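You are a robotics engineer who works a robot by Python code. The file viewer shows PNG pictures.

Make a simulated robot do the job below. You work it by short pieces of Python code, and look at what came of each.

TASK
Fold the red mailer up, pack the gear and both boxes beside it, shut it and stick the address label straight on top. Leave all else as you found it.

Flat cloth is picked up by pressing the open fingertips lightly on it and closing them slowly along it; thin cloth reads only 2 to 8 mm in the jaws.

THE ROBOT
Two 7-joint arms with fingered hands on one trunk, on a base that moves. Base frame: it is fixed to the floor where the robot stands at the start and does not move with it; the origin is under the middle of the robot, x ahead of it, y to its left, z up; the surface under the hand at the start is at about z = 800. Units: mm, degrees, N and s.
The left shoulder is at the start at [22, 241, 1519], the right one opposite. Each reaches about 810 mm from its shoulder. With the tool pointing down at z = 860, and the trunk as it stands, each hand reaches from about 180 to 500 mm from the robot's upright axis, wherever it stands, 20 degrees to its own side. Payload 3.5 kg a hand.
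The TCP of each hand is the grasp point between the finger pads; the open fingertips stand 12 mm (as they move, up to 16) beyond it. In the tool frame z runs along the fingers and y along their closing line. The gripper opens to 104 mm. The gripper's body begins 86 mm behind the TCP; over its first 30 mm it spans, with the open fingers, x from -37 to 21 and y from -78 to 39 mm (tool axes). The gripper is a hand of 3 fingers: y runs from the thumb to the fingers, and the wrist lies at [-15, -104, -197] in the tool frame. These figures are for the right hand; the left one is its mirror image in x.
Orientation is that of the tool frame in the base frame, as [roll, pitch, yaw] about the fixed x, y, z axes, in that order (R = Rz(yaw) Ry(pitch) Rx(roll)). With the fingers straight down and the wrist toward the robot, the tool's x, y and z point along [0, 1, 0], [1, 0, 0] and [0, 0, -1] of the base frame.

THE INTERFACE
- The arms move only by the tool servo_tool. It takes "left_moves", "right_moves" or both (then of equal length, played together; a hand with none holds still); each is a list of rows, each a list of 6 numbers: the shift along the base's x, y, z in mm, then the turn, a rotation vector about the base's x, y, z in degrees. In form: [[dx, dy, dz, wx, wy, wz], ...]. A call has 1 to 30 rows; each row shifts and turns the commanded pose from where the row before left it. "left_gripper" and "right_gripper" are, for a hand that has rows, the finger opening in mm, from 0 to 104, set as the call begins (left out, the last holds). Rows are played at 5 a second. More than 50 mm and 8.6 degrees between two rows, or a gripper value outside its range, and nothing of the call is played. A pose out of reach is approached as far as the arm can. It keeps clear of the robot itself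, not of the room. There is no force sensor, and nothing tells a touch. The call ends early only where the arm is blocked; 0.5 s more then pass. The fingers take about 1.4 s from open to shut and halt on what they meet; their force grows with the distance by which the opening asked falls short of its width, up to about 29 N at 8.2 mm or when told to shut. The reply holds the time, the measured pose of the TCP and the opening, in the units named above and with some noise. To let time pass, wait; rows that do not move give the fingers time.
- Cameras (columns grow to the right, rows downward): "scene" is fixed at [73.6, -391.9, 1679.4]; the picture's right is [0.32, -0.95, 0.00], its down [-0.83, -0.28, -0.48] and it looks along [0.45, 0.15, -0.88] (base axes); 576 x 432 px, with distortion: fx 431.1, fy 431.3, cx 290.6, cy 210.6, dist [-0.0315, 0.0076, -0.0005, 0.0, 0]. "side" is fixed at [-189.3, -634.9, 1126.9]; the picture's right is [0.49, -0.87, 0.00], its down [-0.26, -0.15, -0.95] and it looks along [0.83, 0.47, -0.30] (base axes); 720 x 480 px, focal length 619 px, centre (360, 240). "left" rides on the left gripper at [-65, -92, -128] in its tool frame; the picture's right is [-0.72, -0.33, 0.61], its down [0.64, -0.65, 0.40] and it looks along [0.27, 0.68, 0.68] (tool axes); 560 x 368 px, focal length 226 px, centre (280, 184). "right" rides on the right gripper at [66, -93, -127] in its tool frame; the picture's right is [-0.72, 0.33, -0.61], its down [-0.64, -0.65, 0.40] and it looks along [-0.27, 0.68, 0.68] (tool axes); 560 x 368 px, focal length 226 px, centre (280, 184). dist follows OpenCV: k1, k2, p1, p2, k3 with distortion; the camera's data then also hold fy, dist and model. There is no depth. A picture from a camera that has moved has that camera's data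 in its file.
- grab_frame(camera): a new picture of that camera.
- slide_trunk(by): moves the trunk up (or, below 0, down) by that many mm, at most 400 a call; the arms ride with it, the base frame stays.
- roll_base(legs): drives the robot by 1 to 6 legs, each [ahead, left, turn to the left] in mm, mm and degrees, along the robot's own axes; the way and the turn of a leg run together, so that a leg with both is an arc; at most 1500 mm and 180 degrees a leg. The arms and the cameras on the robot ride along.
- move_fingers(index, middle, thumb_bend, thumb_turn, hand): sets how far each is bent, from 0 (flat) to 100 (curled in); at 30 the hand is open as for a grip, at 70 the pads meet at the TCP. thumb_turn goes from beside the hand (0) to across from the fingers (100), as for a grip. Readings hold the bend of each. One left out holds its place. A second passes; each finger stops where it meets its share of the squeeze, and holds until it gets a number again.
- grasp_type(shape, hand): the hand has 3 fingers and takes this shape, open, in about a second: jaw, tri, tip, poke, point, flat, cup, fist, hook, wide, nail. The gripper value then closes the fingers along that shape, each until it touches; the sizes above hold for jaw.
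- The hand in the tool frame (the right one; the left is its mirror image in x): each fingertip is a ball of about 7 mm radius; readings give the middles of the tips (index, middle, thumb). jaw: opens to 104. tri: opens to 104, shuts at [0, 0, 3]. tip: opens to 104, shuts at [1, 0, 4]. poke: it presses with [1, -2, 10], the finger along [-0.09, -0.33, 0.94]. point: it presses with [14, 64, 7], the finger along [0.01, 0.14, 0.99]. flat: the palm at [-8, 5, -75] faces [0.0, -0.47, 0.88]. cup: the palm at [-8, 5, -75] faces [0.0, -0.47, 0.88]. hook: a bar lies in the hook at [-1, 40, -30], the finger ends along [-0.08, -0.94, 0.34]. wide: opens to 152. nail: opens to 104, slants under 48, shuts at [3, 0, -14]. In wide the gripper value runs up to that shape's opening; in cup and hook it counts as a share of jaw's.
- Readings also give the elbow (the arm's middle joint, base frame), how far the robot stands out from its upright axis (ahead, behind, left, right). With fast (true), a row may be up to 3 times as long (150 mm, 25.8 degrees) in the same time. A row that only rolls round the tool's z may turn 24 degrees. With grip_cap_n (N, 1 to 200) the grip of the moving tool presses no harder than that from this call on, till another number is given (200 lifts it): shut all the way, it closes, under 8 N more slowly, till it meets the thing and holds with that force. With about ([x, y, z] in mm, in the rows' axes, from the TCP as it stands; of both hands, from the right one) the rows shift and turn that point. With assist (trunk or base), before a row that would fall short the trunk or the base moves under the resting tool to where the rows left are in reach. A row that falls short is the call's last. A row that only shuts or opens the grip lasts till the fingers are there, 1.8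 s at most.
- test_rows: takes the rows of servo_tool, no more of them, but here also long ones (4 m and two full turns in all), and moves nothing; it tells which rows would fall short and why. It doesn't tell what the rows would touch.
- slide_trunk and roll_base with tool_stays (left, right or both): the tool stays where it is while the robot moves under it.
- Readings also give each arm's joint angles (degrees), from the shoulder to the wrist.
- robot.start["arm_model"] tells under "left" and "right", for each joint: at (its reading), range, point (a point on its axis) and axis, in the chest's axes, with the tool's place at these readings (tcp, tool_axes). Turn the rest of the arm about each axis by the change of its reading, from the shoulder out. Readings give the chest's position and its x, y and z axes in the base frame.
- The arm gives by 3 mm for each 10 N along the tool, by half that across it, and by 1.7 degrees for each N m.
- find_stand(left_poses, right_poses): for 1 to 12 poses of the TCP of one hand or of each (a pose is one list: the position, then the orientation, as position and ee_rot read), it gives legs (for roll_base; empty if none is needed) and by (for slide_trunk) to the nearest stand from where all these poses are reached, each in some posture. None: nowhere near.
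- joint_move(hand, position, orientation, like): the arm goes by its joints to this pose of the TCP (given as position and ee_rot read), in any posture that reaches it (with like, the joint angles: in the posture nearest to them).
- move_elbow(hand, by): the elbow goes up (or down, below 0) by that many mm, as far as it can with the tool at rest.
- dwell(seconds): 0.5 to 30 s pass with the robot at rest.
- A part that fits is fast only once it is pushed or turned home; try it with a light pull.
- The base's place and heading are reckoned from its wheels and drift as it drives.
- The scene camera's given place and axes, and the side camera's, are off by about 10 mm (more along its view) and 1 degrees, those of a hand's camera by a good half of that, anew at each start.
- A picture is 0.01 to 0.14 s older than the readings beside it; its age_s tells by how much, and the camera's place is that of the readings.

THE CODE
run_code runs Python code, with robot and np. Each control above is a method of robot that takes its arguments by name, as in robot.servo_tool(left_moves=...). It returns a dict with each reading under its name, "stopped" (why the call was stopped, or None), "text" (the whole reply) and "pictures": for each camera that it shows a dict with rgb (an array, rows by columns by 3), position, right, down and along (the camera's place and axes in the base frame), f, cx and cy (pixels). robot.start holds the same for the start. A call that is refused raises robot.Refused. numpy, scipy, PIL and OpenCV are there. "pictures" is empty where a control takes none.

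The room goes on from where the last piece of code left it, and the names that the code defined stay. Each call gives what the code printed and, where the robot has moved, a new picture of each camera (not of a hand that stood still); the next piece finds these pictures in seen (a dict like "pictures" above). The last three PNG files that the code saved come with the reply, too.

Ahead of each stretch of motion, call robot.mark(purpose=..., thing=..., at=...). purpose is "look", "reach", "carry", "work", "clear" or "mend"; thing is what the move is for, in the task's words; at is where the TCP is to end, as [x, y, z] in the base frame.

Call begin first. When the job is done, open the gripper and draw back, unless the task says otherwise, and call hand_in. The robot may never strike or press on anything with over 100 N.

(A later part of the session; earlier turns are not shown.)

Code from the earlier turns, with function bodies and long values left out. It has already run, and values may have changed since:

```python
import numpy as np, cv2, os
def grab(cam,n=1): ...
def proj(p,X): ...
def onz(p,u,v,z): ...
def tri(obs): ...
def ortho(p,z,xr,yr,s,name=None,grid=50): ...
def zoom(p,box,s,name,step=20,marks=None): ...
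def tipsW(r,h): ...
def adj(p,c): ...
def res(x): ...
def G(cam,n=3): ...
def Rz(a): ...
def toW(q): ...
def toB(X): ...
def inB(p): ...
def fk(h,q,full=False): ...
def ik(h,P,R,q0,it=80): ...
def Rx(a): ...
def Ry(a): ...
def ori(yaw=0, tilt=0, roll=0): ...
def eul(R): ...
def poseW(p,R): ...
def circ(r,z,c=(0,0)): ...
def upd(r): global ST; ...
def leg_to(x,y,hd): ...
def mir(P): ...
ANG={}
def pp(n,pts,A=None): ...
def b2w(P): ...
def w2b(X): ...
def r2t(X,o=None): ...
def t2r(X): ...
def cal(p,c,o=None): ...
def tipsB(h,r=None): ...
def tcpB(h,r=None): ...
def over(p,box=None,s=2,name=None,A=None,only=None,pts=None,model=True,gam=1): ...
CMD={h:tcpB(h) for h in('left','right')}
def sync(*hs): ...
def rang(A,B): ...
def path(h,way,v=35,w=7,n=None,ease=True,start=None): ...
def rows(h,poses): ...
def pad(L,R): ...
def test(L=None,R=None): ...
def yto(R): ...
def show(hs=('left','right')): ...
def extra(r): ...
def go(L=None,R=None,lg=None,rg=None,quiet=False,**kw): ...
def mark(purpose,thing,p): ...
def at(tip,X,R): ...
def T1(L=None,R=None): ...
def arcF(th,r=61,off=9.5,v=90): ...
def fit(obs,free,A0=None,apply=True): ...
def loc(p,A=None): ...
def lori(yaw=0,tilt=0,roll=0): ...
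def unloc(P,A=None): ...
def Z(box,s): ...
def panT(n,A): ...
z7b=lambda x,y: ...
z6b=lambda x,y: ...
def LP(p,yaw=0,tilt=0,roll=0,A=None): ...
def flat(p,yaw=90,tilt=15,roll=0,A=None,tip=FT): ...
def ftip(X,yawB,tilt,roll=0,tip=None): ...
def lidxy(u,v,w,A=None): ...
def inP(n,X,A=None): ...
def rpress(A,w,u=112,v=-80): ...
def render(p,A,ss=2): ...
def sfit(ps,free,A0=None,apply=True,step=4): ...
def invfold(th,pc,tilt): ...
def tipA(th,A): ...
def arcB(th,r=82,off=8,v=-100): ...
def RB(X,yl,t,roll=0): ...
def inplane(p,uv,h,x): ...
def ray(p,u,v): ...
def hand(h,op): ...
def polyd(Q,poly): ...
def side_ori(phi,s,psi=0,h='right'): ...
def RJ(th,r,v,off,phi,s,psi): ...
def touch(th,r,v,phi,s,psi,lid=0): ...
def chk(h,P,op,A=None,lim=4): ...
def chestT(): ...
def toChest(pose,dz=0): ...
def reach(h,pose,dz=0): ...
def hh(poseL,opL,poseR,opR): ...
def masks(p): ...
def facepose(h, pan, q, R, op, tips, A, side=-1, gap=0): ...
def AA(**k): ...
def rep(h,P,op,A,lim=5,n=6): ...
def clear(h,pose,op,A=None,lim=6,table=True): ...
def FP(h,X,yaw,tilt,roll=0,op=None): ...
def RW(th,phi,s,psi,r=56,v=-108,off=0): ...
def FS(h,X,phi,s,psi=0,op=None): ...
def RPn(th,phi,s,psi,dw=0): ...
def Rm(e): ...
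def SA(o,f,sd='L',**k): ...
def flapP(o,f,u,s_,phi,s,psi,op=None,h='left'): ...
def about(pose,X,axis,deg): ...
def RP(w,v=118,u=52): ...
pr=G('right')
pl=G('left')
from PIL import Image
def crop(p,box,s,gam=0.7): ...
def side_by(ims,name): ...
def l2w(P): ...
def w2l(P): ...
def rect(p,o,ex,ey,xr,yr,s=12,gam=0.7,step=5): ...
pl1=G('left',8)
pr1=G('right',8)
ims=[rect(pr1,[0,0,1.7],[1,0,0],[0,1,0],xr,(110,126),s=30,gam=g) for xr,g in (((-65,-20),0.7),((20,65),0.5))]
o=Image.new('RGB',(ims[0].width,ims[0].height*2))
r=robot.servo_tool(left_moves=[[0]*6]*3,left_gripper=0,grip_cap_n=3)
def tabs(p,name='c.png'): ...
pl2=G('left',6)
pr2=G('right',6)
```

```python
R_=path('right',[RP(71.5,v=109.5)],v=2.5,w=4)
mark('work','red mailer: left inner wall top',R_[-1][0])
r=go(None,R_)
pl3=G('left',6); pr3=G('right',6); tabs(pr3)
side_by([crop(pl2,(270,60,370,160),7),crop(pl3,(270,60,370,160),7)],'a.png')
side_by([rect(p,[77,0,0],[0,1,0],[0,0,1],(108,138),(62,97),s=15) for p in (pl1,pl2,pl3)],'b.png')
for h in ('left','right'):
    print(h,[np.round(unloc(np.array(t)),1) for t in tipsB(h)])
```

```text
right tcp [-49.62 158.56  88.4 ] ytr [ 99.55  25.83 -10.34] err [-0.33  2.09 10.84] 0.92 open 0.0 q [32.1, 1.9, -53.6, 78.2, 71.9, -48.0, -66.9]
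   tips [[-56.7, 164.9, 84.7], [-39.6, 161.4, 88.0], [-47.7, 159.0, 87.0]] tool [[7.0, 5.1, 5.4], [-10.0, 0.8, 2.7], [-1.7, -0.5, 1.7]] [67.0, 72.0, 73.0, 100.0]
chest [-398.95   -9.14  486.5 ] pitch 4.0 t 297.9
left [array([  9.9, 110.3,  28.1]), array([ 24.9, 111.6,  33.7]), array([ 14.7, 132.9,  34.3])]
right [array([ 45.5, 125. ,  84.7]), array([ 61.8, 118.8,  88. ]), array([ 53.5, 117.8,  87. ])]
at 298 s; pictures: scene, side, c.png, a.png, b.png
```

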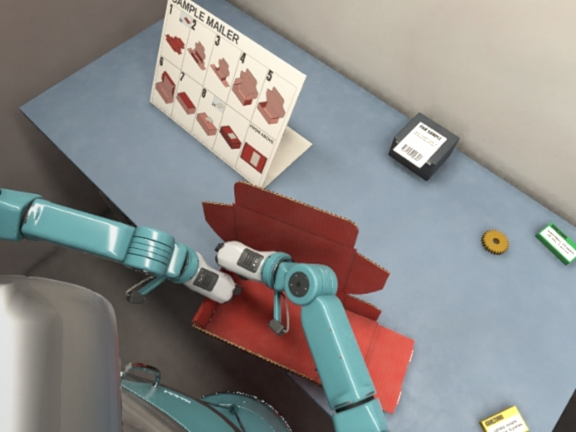

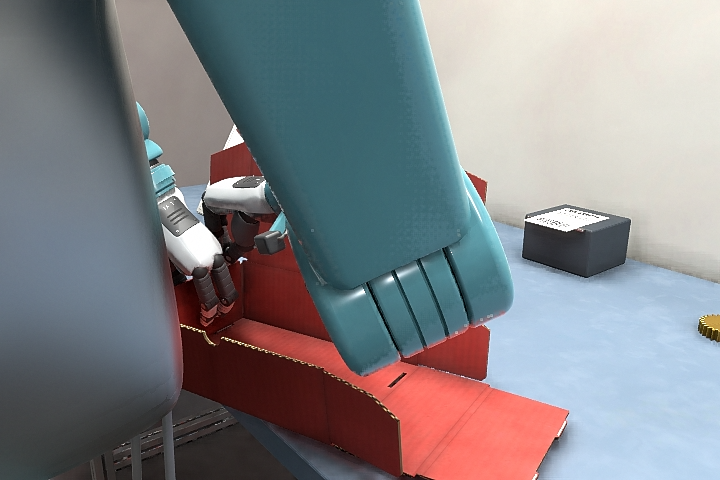

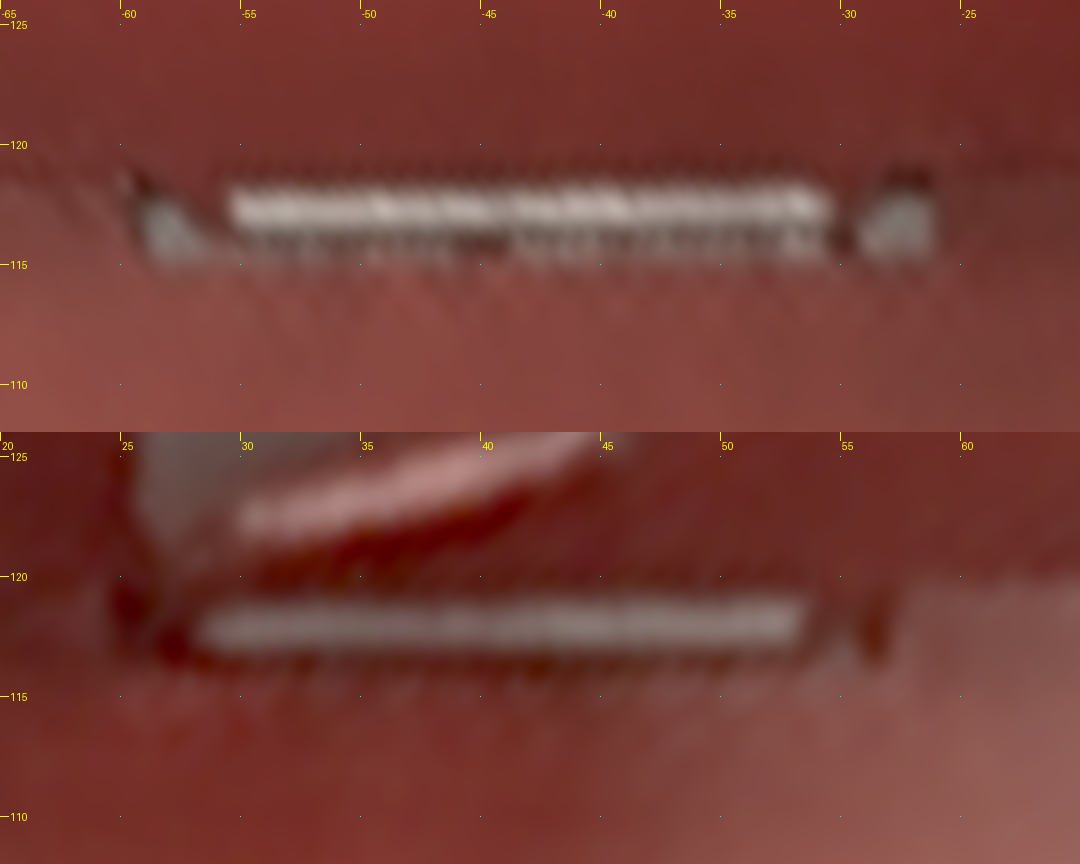

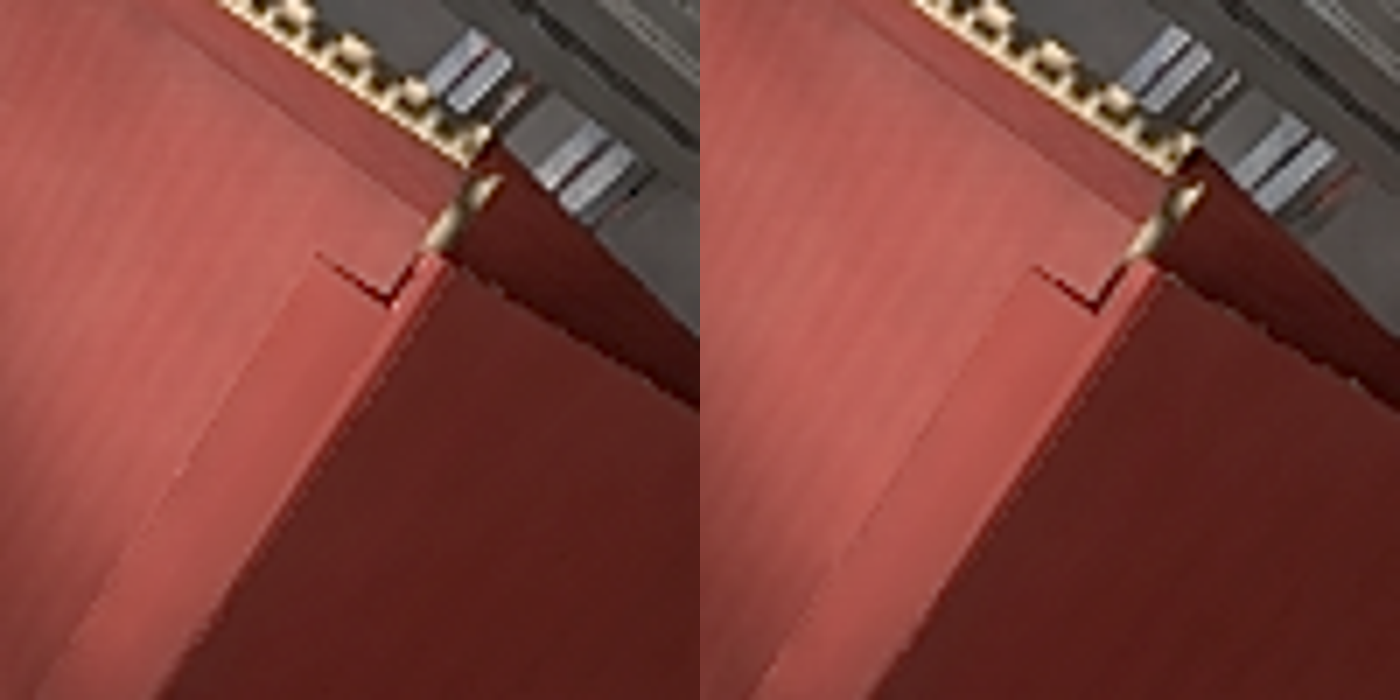

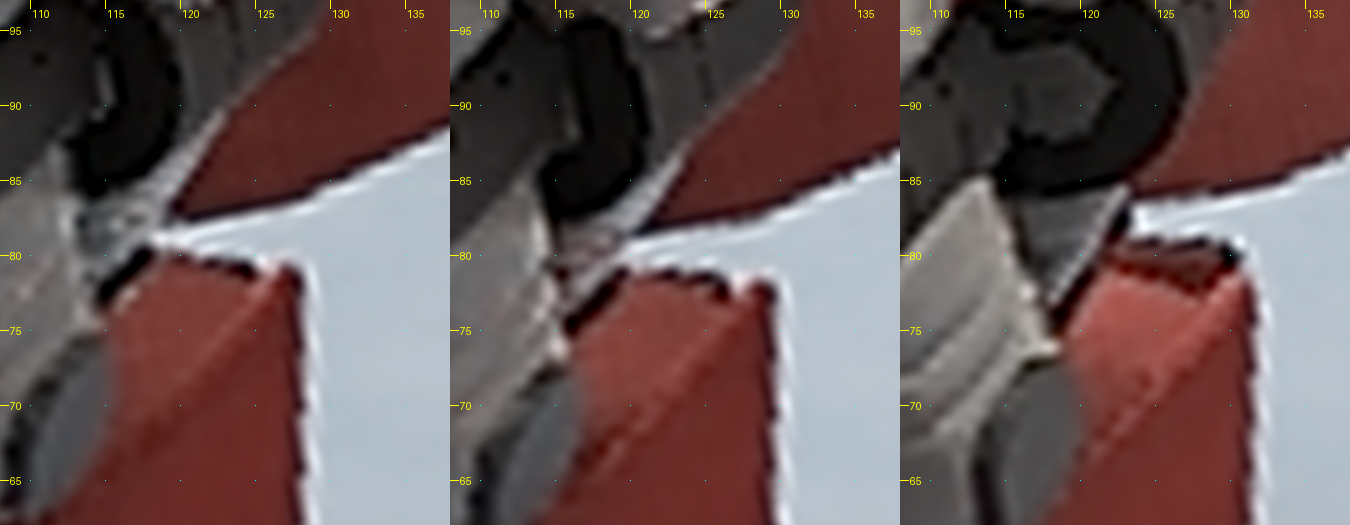

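```python
R_=path('right',[RP(80,v=109),RP(87,v=104.5)],v=6,w=4)
mark('work','red mailer: left inner wall top',R_[-1][0])
r=go(None,R_)
pl4=G('left',6); pr4=G('right',6); tabs(pr4)
side_by([crop(pl3,(270,60,370,160),7),crop(pl4,(270,60,370,160),7)],'a.png')
side_by([rect(p,[77,0,0],[0,1,0],[0,0,1],(108,138),(62,97),s=15) for p in (pl1,pl3,pl4)],'b.png')
for h in ('left','right'):
    print(h,[np.round(unloc(np.array(t)),1) for t in tipsB(h)])
```

```text
right tcp [-49.45 152.13  92.9 ] ytr [ 99.48  25.25 -10.18] err [-0.95  0.6  -0.16] 0.39 open 0.0 q [32.4, 3.0, -53.5, 80.7, 70.7, -49.3, -64.3]
   tips [[-55.5, 157.9, 90.5], [-38.2, 154.3, 92.2], [-49.4, 152.8, 92.4]] tool [[5.8, 5.0, 4.0], [-11.1, 0.0, 2.8], [0.0, 0.4, 0.8]] [70.0, 72.0, 72.0, 100.0]
chest [-398.9    -8.51  485.1 ] pitch 4.0 t 299.4
left [array([ 11.1, 111.2,  28.1]), array([ 26.1, 112.5,  33.6]), array([ 15.9, 133.7,  34.2])]
right [array([ 45.6, 117.9,  90.5]), array([ 62.1, 111.6,  92.2]), array([ 50.8, 111.9,  92.4])]
at 299 s; pictures: scene, right, side, c.png, a.png, b.png
```

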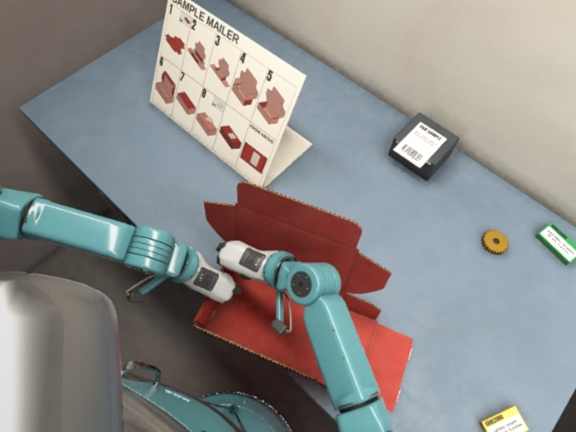

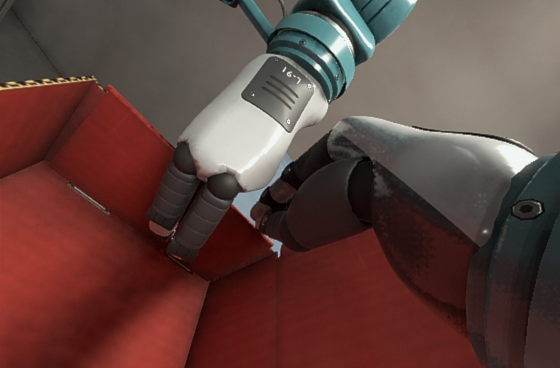

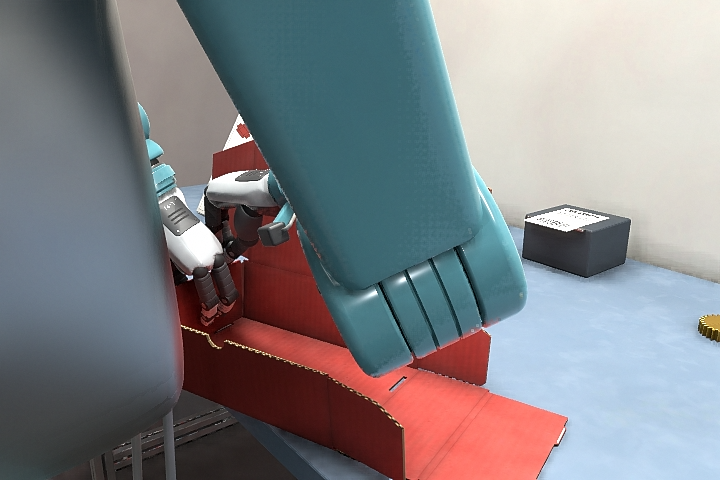

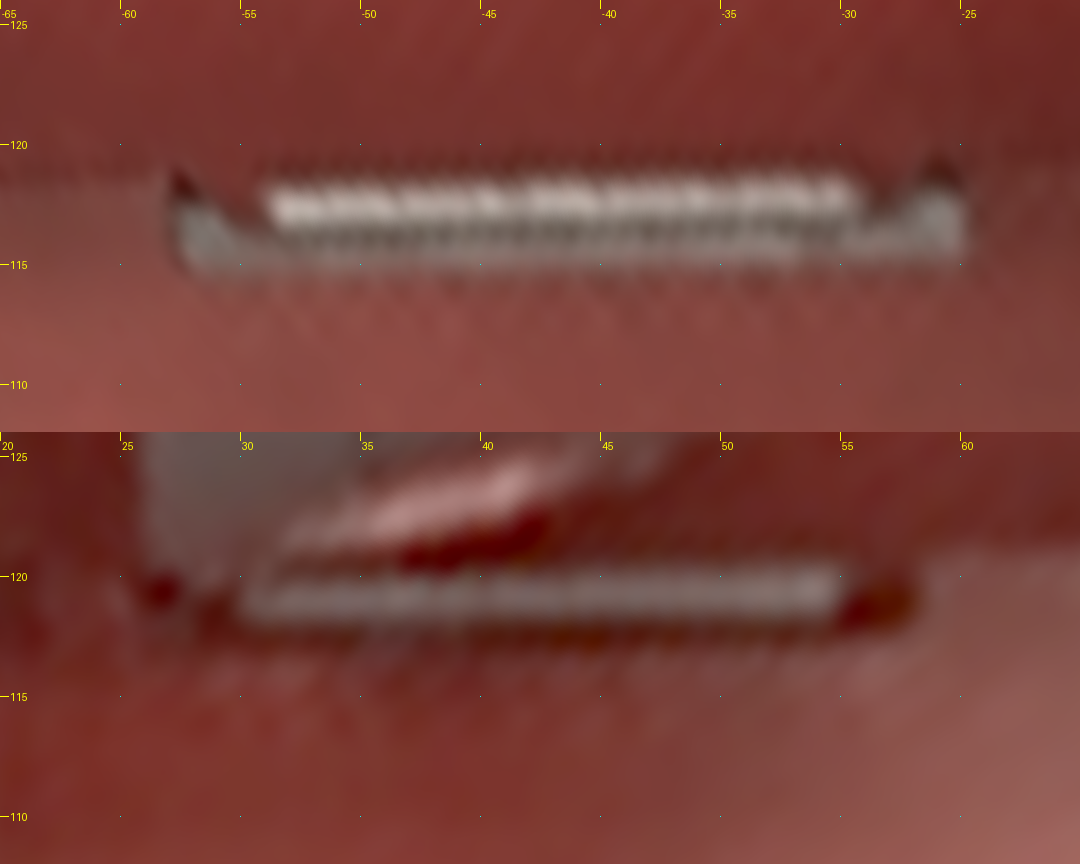

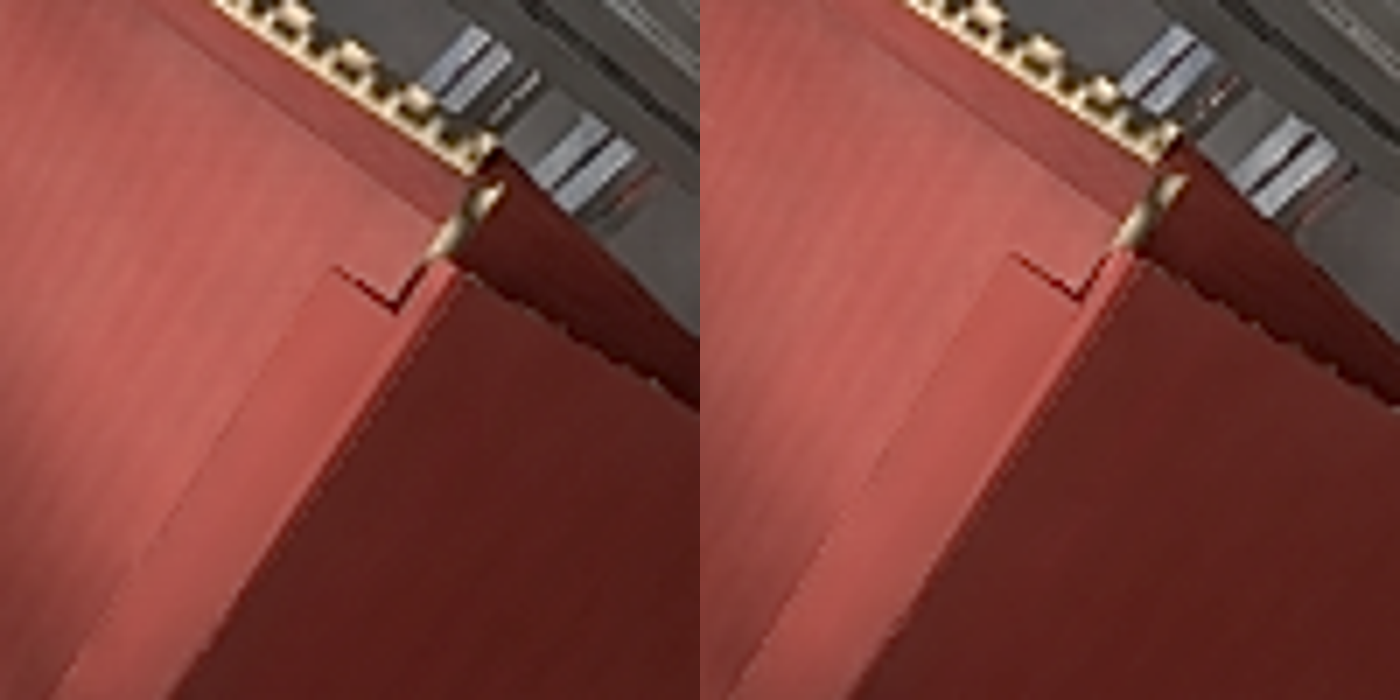

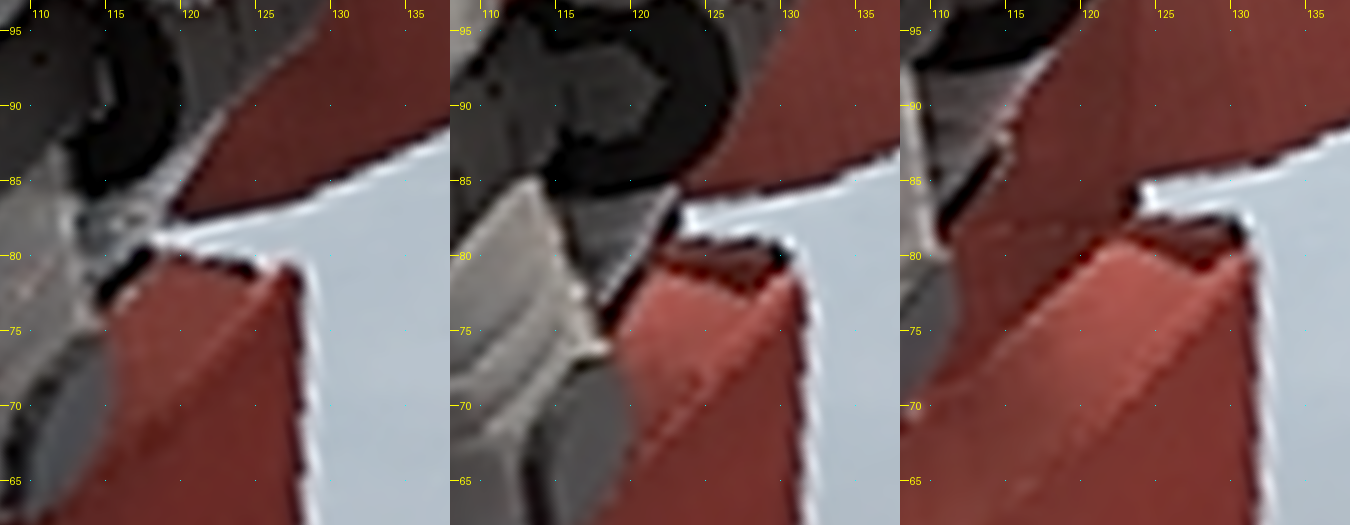

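```python
R_=path('right',[RP(83,v=106),RP(72,v=106)],v=4.5,w=4)
print(hh(CMD['left'],12,R_[-1],0))
mark('work','red mailer: left inner wall top',R_[-1][0])
r=go(None,R_)
pl5=G('left',6); pr5=G('right',6); tabs(pr5)
side_by([crop(pl4,(270,60,370,160),7),crop(pl5,(270,60,370,160),7)],'a.png')
side_by([rect(p,[77,0,0],[0,1,0],[0,0,1],(108,138),(62,97),s=15) for p in (pl3,pl4,pl5)],'b.png')
for h in ('left','right'):
    print(h,[np.round(unloc(np.array(t)),1) for t in tipsB(h)])
```

```text
('palm/i', 5.2)
right tcp [-49.9  154.49  87.7 ] ytr [99.67 25.96 -9.91] err [-1.16  1.48  9.64] 1.12 open 0.0 q [31.9, 2.5, -53.4, 78.7, 72.4, -48.4, -67.1]
   tips [[-57.2, 159.2, 84.2], [-39.1, 156.8, 86.7], [-48.3, 153.8, 86.2]] tool [[7.3, 3.8, 4.5], [-10.7, 0.0, 3.0], [-1.3, -1.5, 1.2]] [70.0, 72.0, 73.0, 100.0]
chest [-400.76   -8.44  485.5 ] pitch 3.9 t 300.6
left [array([  8.7, 112.1,  29.2]), array([ 24. , 112.4,  34.1]), array([ 13.7, 133.6,  34.7])]
right [array([ 44.1, 119.5,  84.2]), array([ 61.6, 114.2,  86.7]), array([ 52.1, 112.7,  86.2])]
at 301 s; pictures: scene, right, side, c.png, a.png, b.png
```

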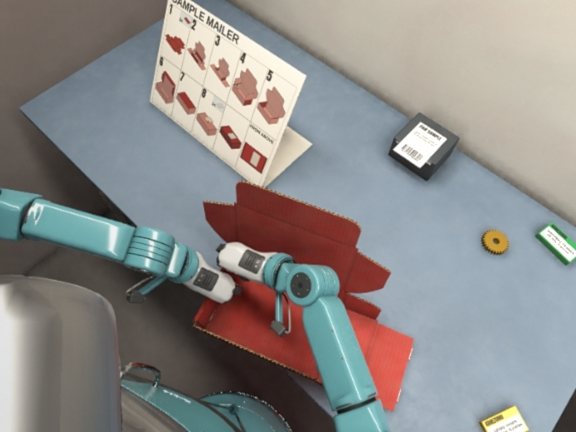

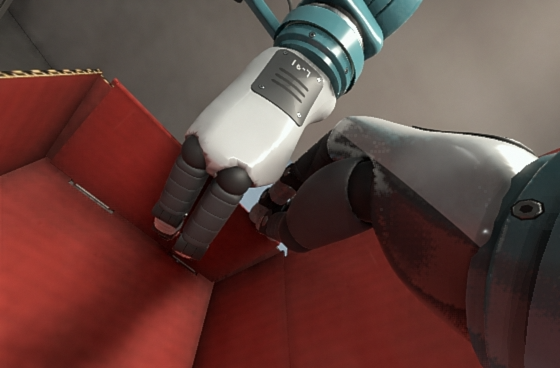

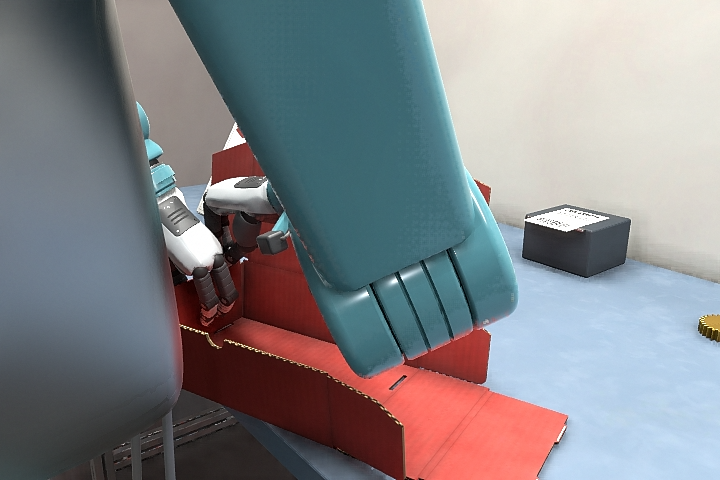

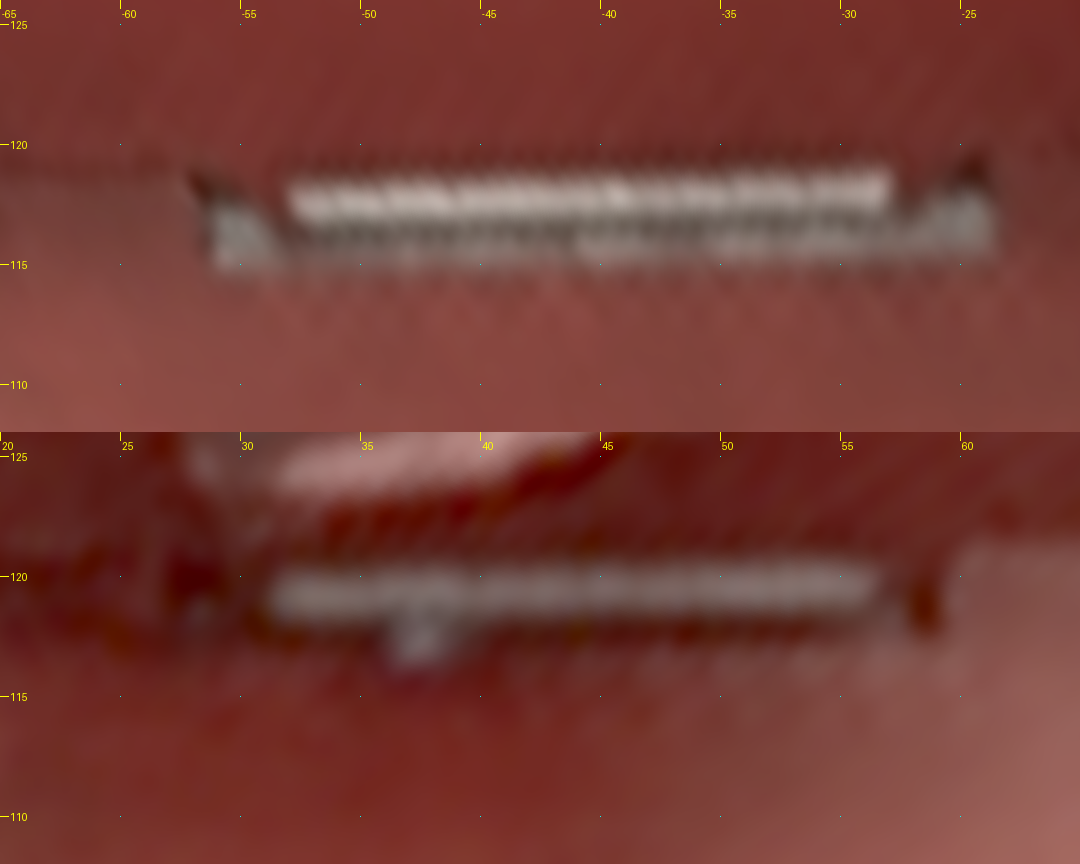

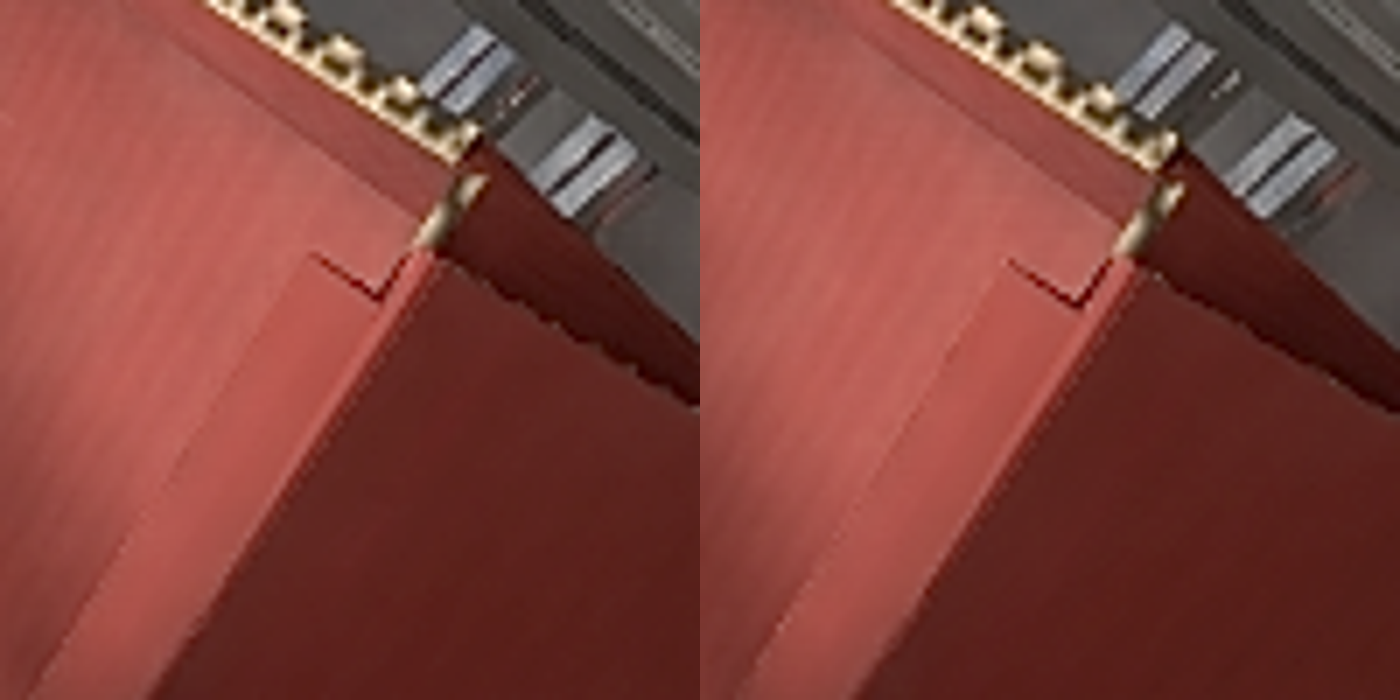

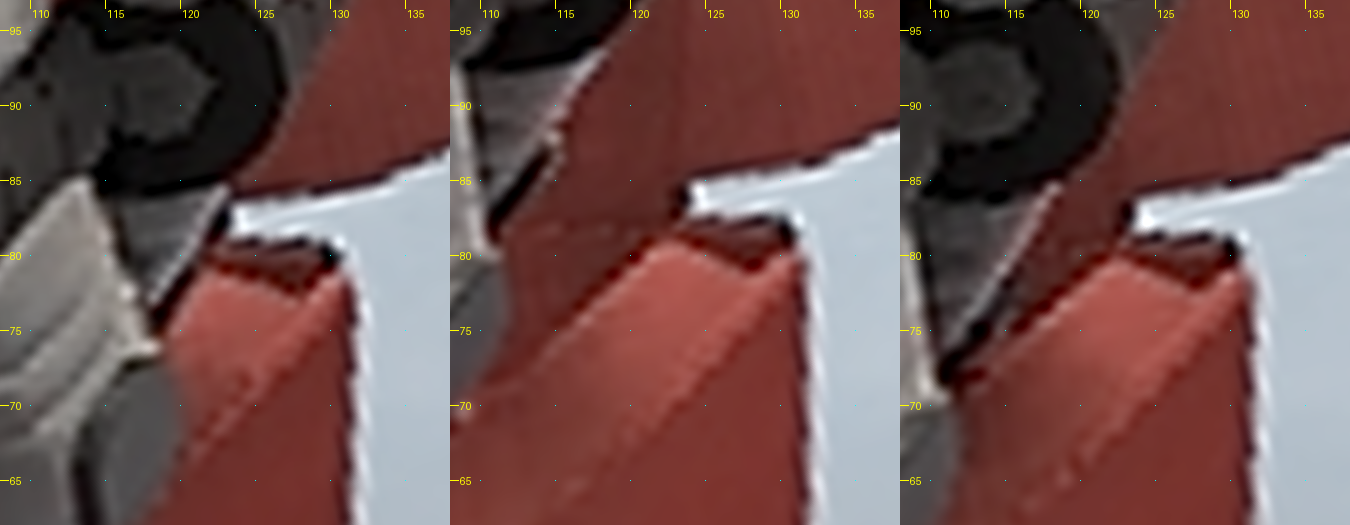

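```python
mark('clear','red mailer: left double wall',CMD['left'][0])
r=robot.servo_tool(left_moves=[[0]*6]*2,left_gripper=22,grip_cap_n=200); upd(r); show(('left',))
pr6=G('right',4); tabs(pr6,'b.png')
R_=path('right',[RP(88,v=106)],v=1.8,w=4)
mark('clear','red mailer: left inner wall top',R_[-1][0])
r=go(None,R_)
pl7=G('left',6); pr7=G('right',6); tabs(pr7)
side_by([crop(pl5,(270,60,370,160),7),crop(pl7,(270,60,370,160),7)],'a.png')
for h in ('left','right'):
    print(h,[np.round(unloc(np.array(t)),1) for t in tipsB(h)])
```

```text
left tcp [-88.41 156.24  36.1 ] ytr [-80.65  -8.29  17.79] err [ 1.88 -0.21  1.1 ] 0.42 open 23.3 q [40.8, 54.6, -80.8, 120.1, -145.1, 44.3, 165.8]
   tips [[-89.8, 136.6, 27.7], [-73.9, 139.7, 32.8], [-90.7, 175.0, 36.0]] tool [[-6.0, 20.2, 3.9], [10.9, 19.0, 4.1], [-0.1, -18.7, 2.9]] [60.0, 61.0, 62.0, 100.0]
chest [-400.64   -8.51  485.3 ] pitch 4.0 t 302.4
right tcp [-49.42 152.44  94.6 ] ytr [ 99.51  25.16 -10.06] err [-0.68 -0.57  0.54] 0.38 open 0.0 q [32.5, 3.0, -53.5, 80.7, 70.6, -49.3, -64.1]
   tips [[-56.3, 158.1, 91.6], [-38.2, 155.0, 93.8], [-48.8, 152.7, 94.2]] tool [[6.7, 4.8, 4.5], [-11.1, 0.3, 3.0], [-0.6, 0.0, 0.5]] [70.0, 72.0, 72.0, 100.0]
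chest [-398.86   -9.53  485.6 ] pitch 4.0 t 306.4
left [array([  9.3, 104.8,  28. ]), array([ 25.8, 104. ,  33.1]), array([ 14.1, 140.8,  35.9])]
right [array([ 44.9, 118.2,  91.6]), array([ 62.2, 112.3,  93.8]), array([ 51.4, 111.7,  94.2])]
at 306 s; pictures: scene, right, left, side, b.png, c.png, a.png
```

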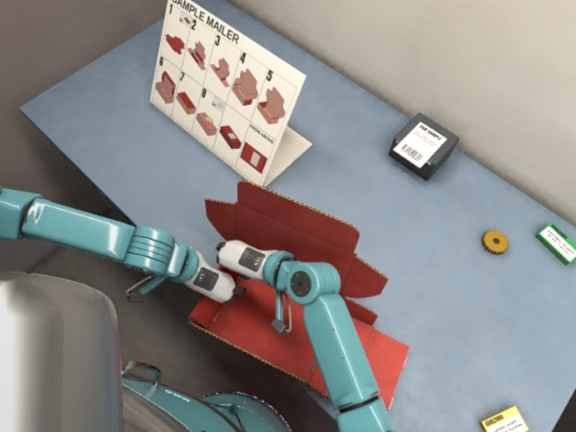

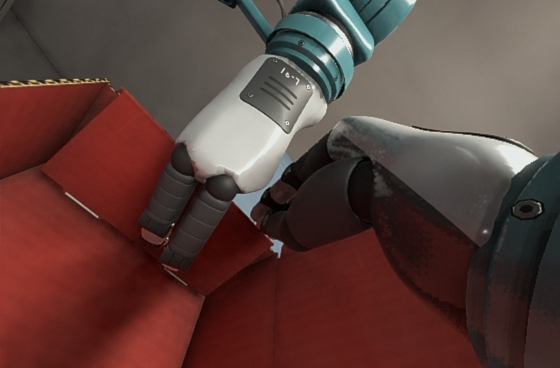

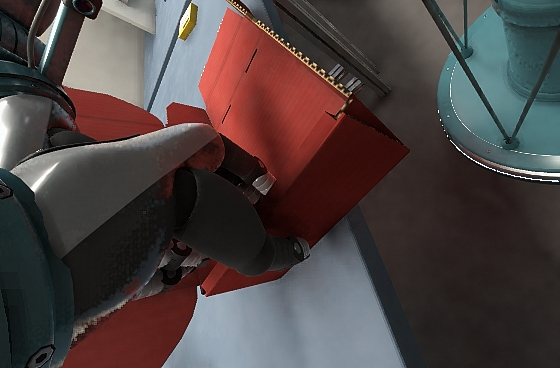

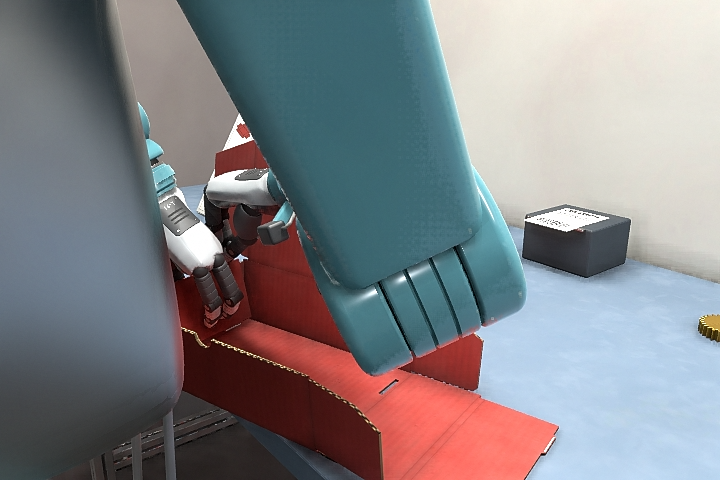

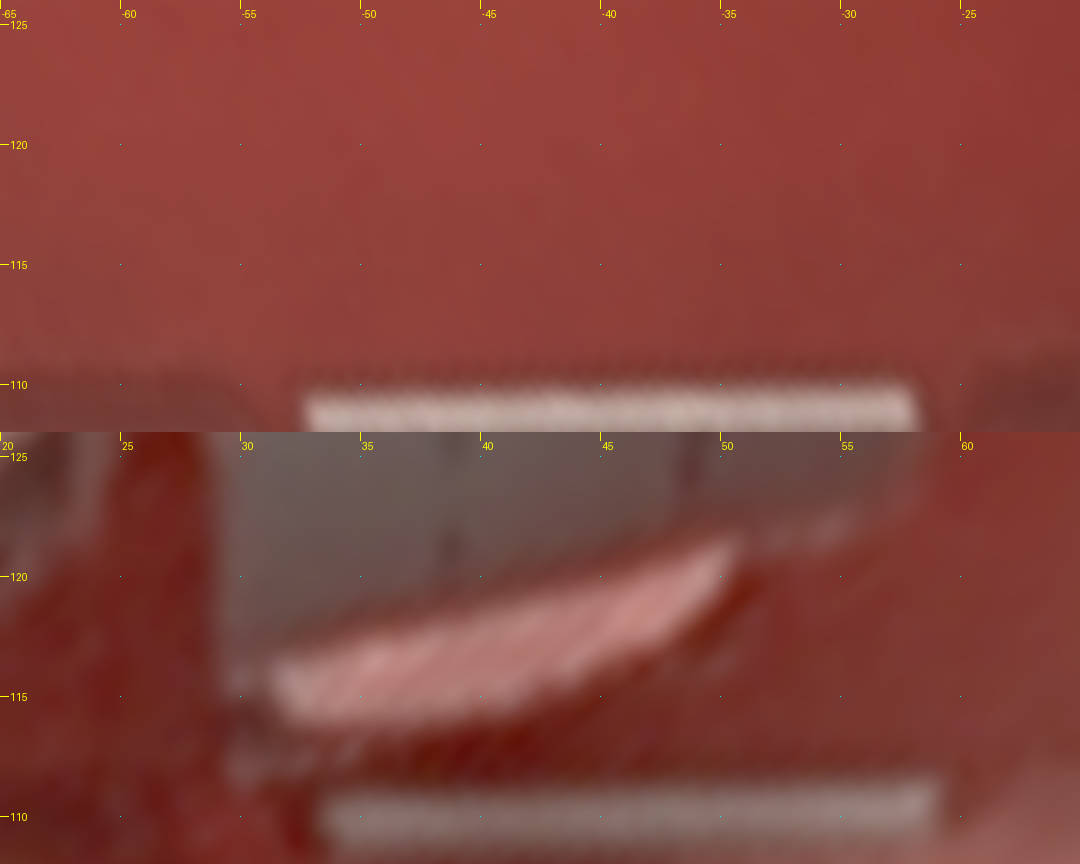

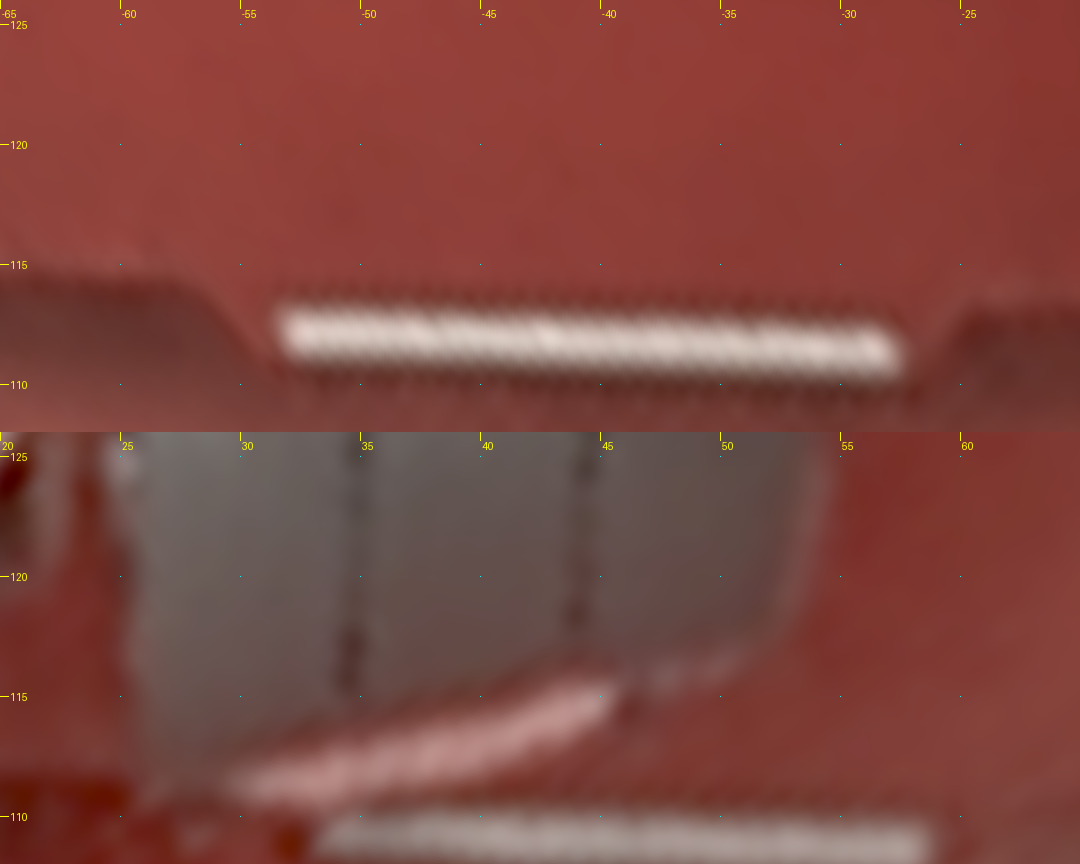

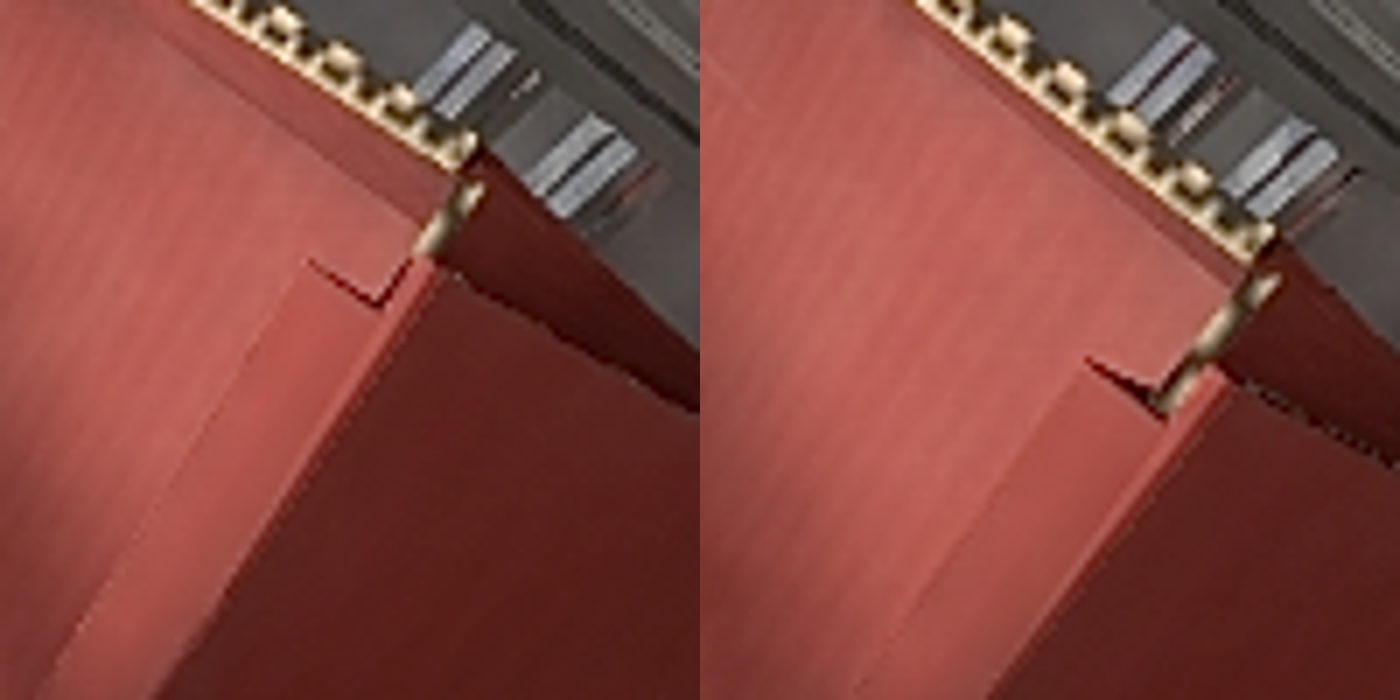

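```python
ps=G('scene',6); pd=G('side',6)
ANG.update(B=82,oL=87,sL=70,iL=104)
print(sfit([ps,pl7,pr7],['du','dv','yaw','B','lid','F'],step=2)); print(ANG)
over(ps,box=(170,160,430,430),s=4,name='a.png'); over(pd,box=(160,200,600,480),s=3,name='b.png',gam=.7); over(pr7,box=(0,50,320,368),s=3,name='c.png',gam=.7)
```

```text
{'du': -83.9, 'dv': 40.8, 'yaw': 7.2, 'B': 83.9, 'lid': -2.5, 'F': 84.2} cost 2576 -> 508
{'du': -83.86338402838157, 'dv': 40.82574831048427, 'yaw': 7.242252448595451, 'F': 84.24622858933355, 'eFR': -7, 'eFL': 90, 'hz': 1, 'B': 83.85481116398292, 'lid': -2.548666549240461, 'dR': 0, 'dL': 0, 'eBR': 0, 'tuck': 0, 'eBL': 90, 'oL': 87, 'sL': 70, 'iL': 104}
{'du': -83.86338402838157, 'dv': 40.82574831048427, 'yaw': 7.242252448595451, 'F': 84.24622858933355, 'eFR': -7, 'eFL': 90, 'hz': 1, 'B': 83.85481116398292, 'lid': -2.548666549240461, 'dR': 0, 'dL': 0, 'eBR': 0, 'tuck': 0, 'eBL': 90, 'oL': 87, 'sL': 70, 'iL': 104}
at 306 s; pictures: a.png, b.png, c.png
```

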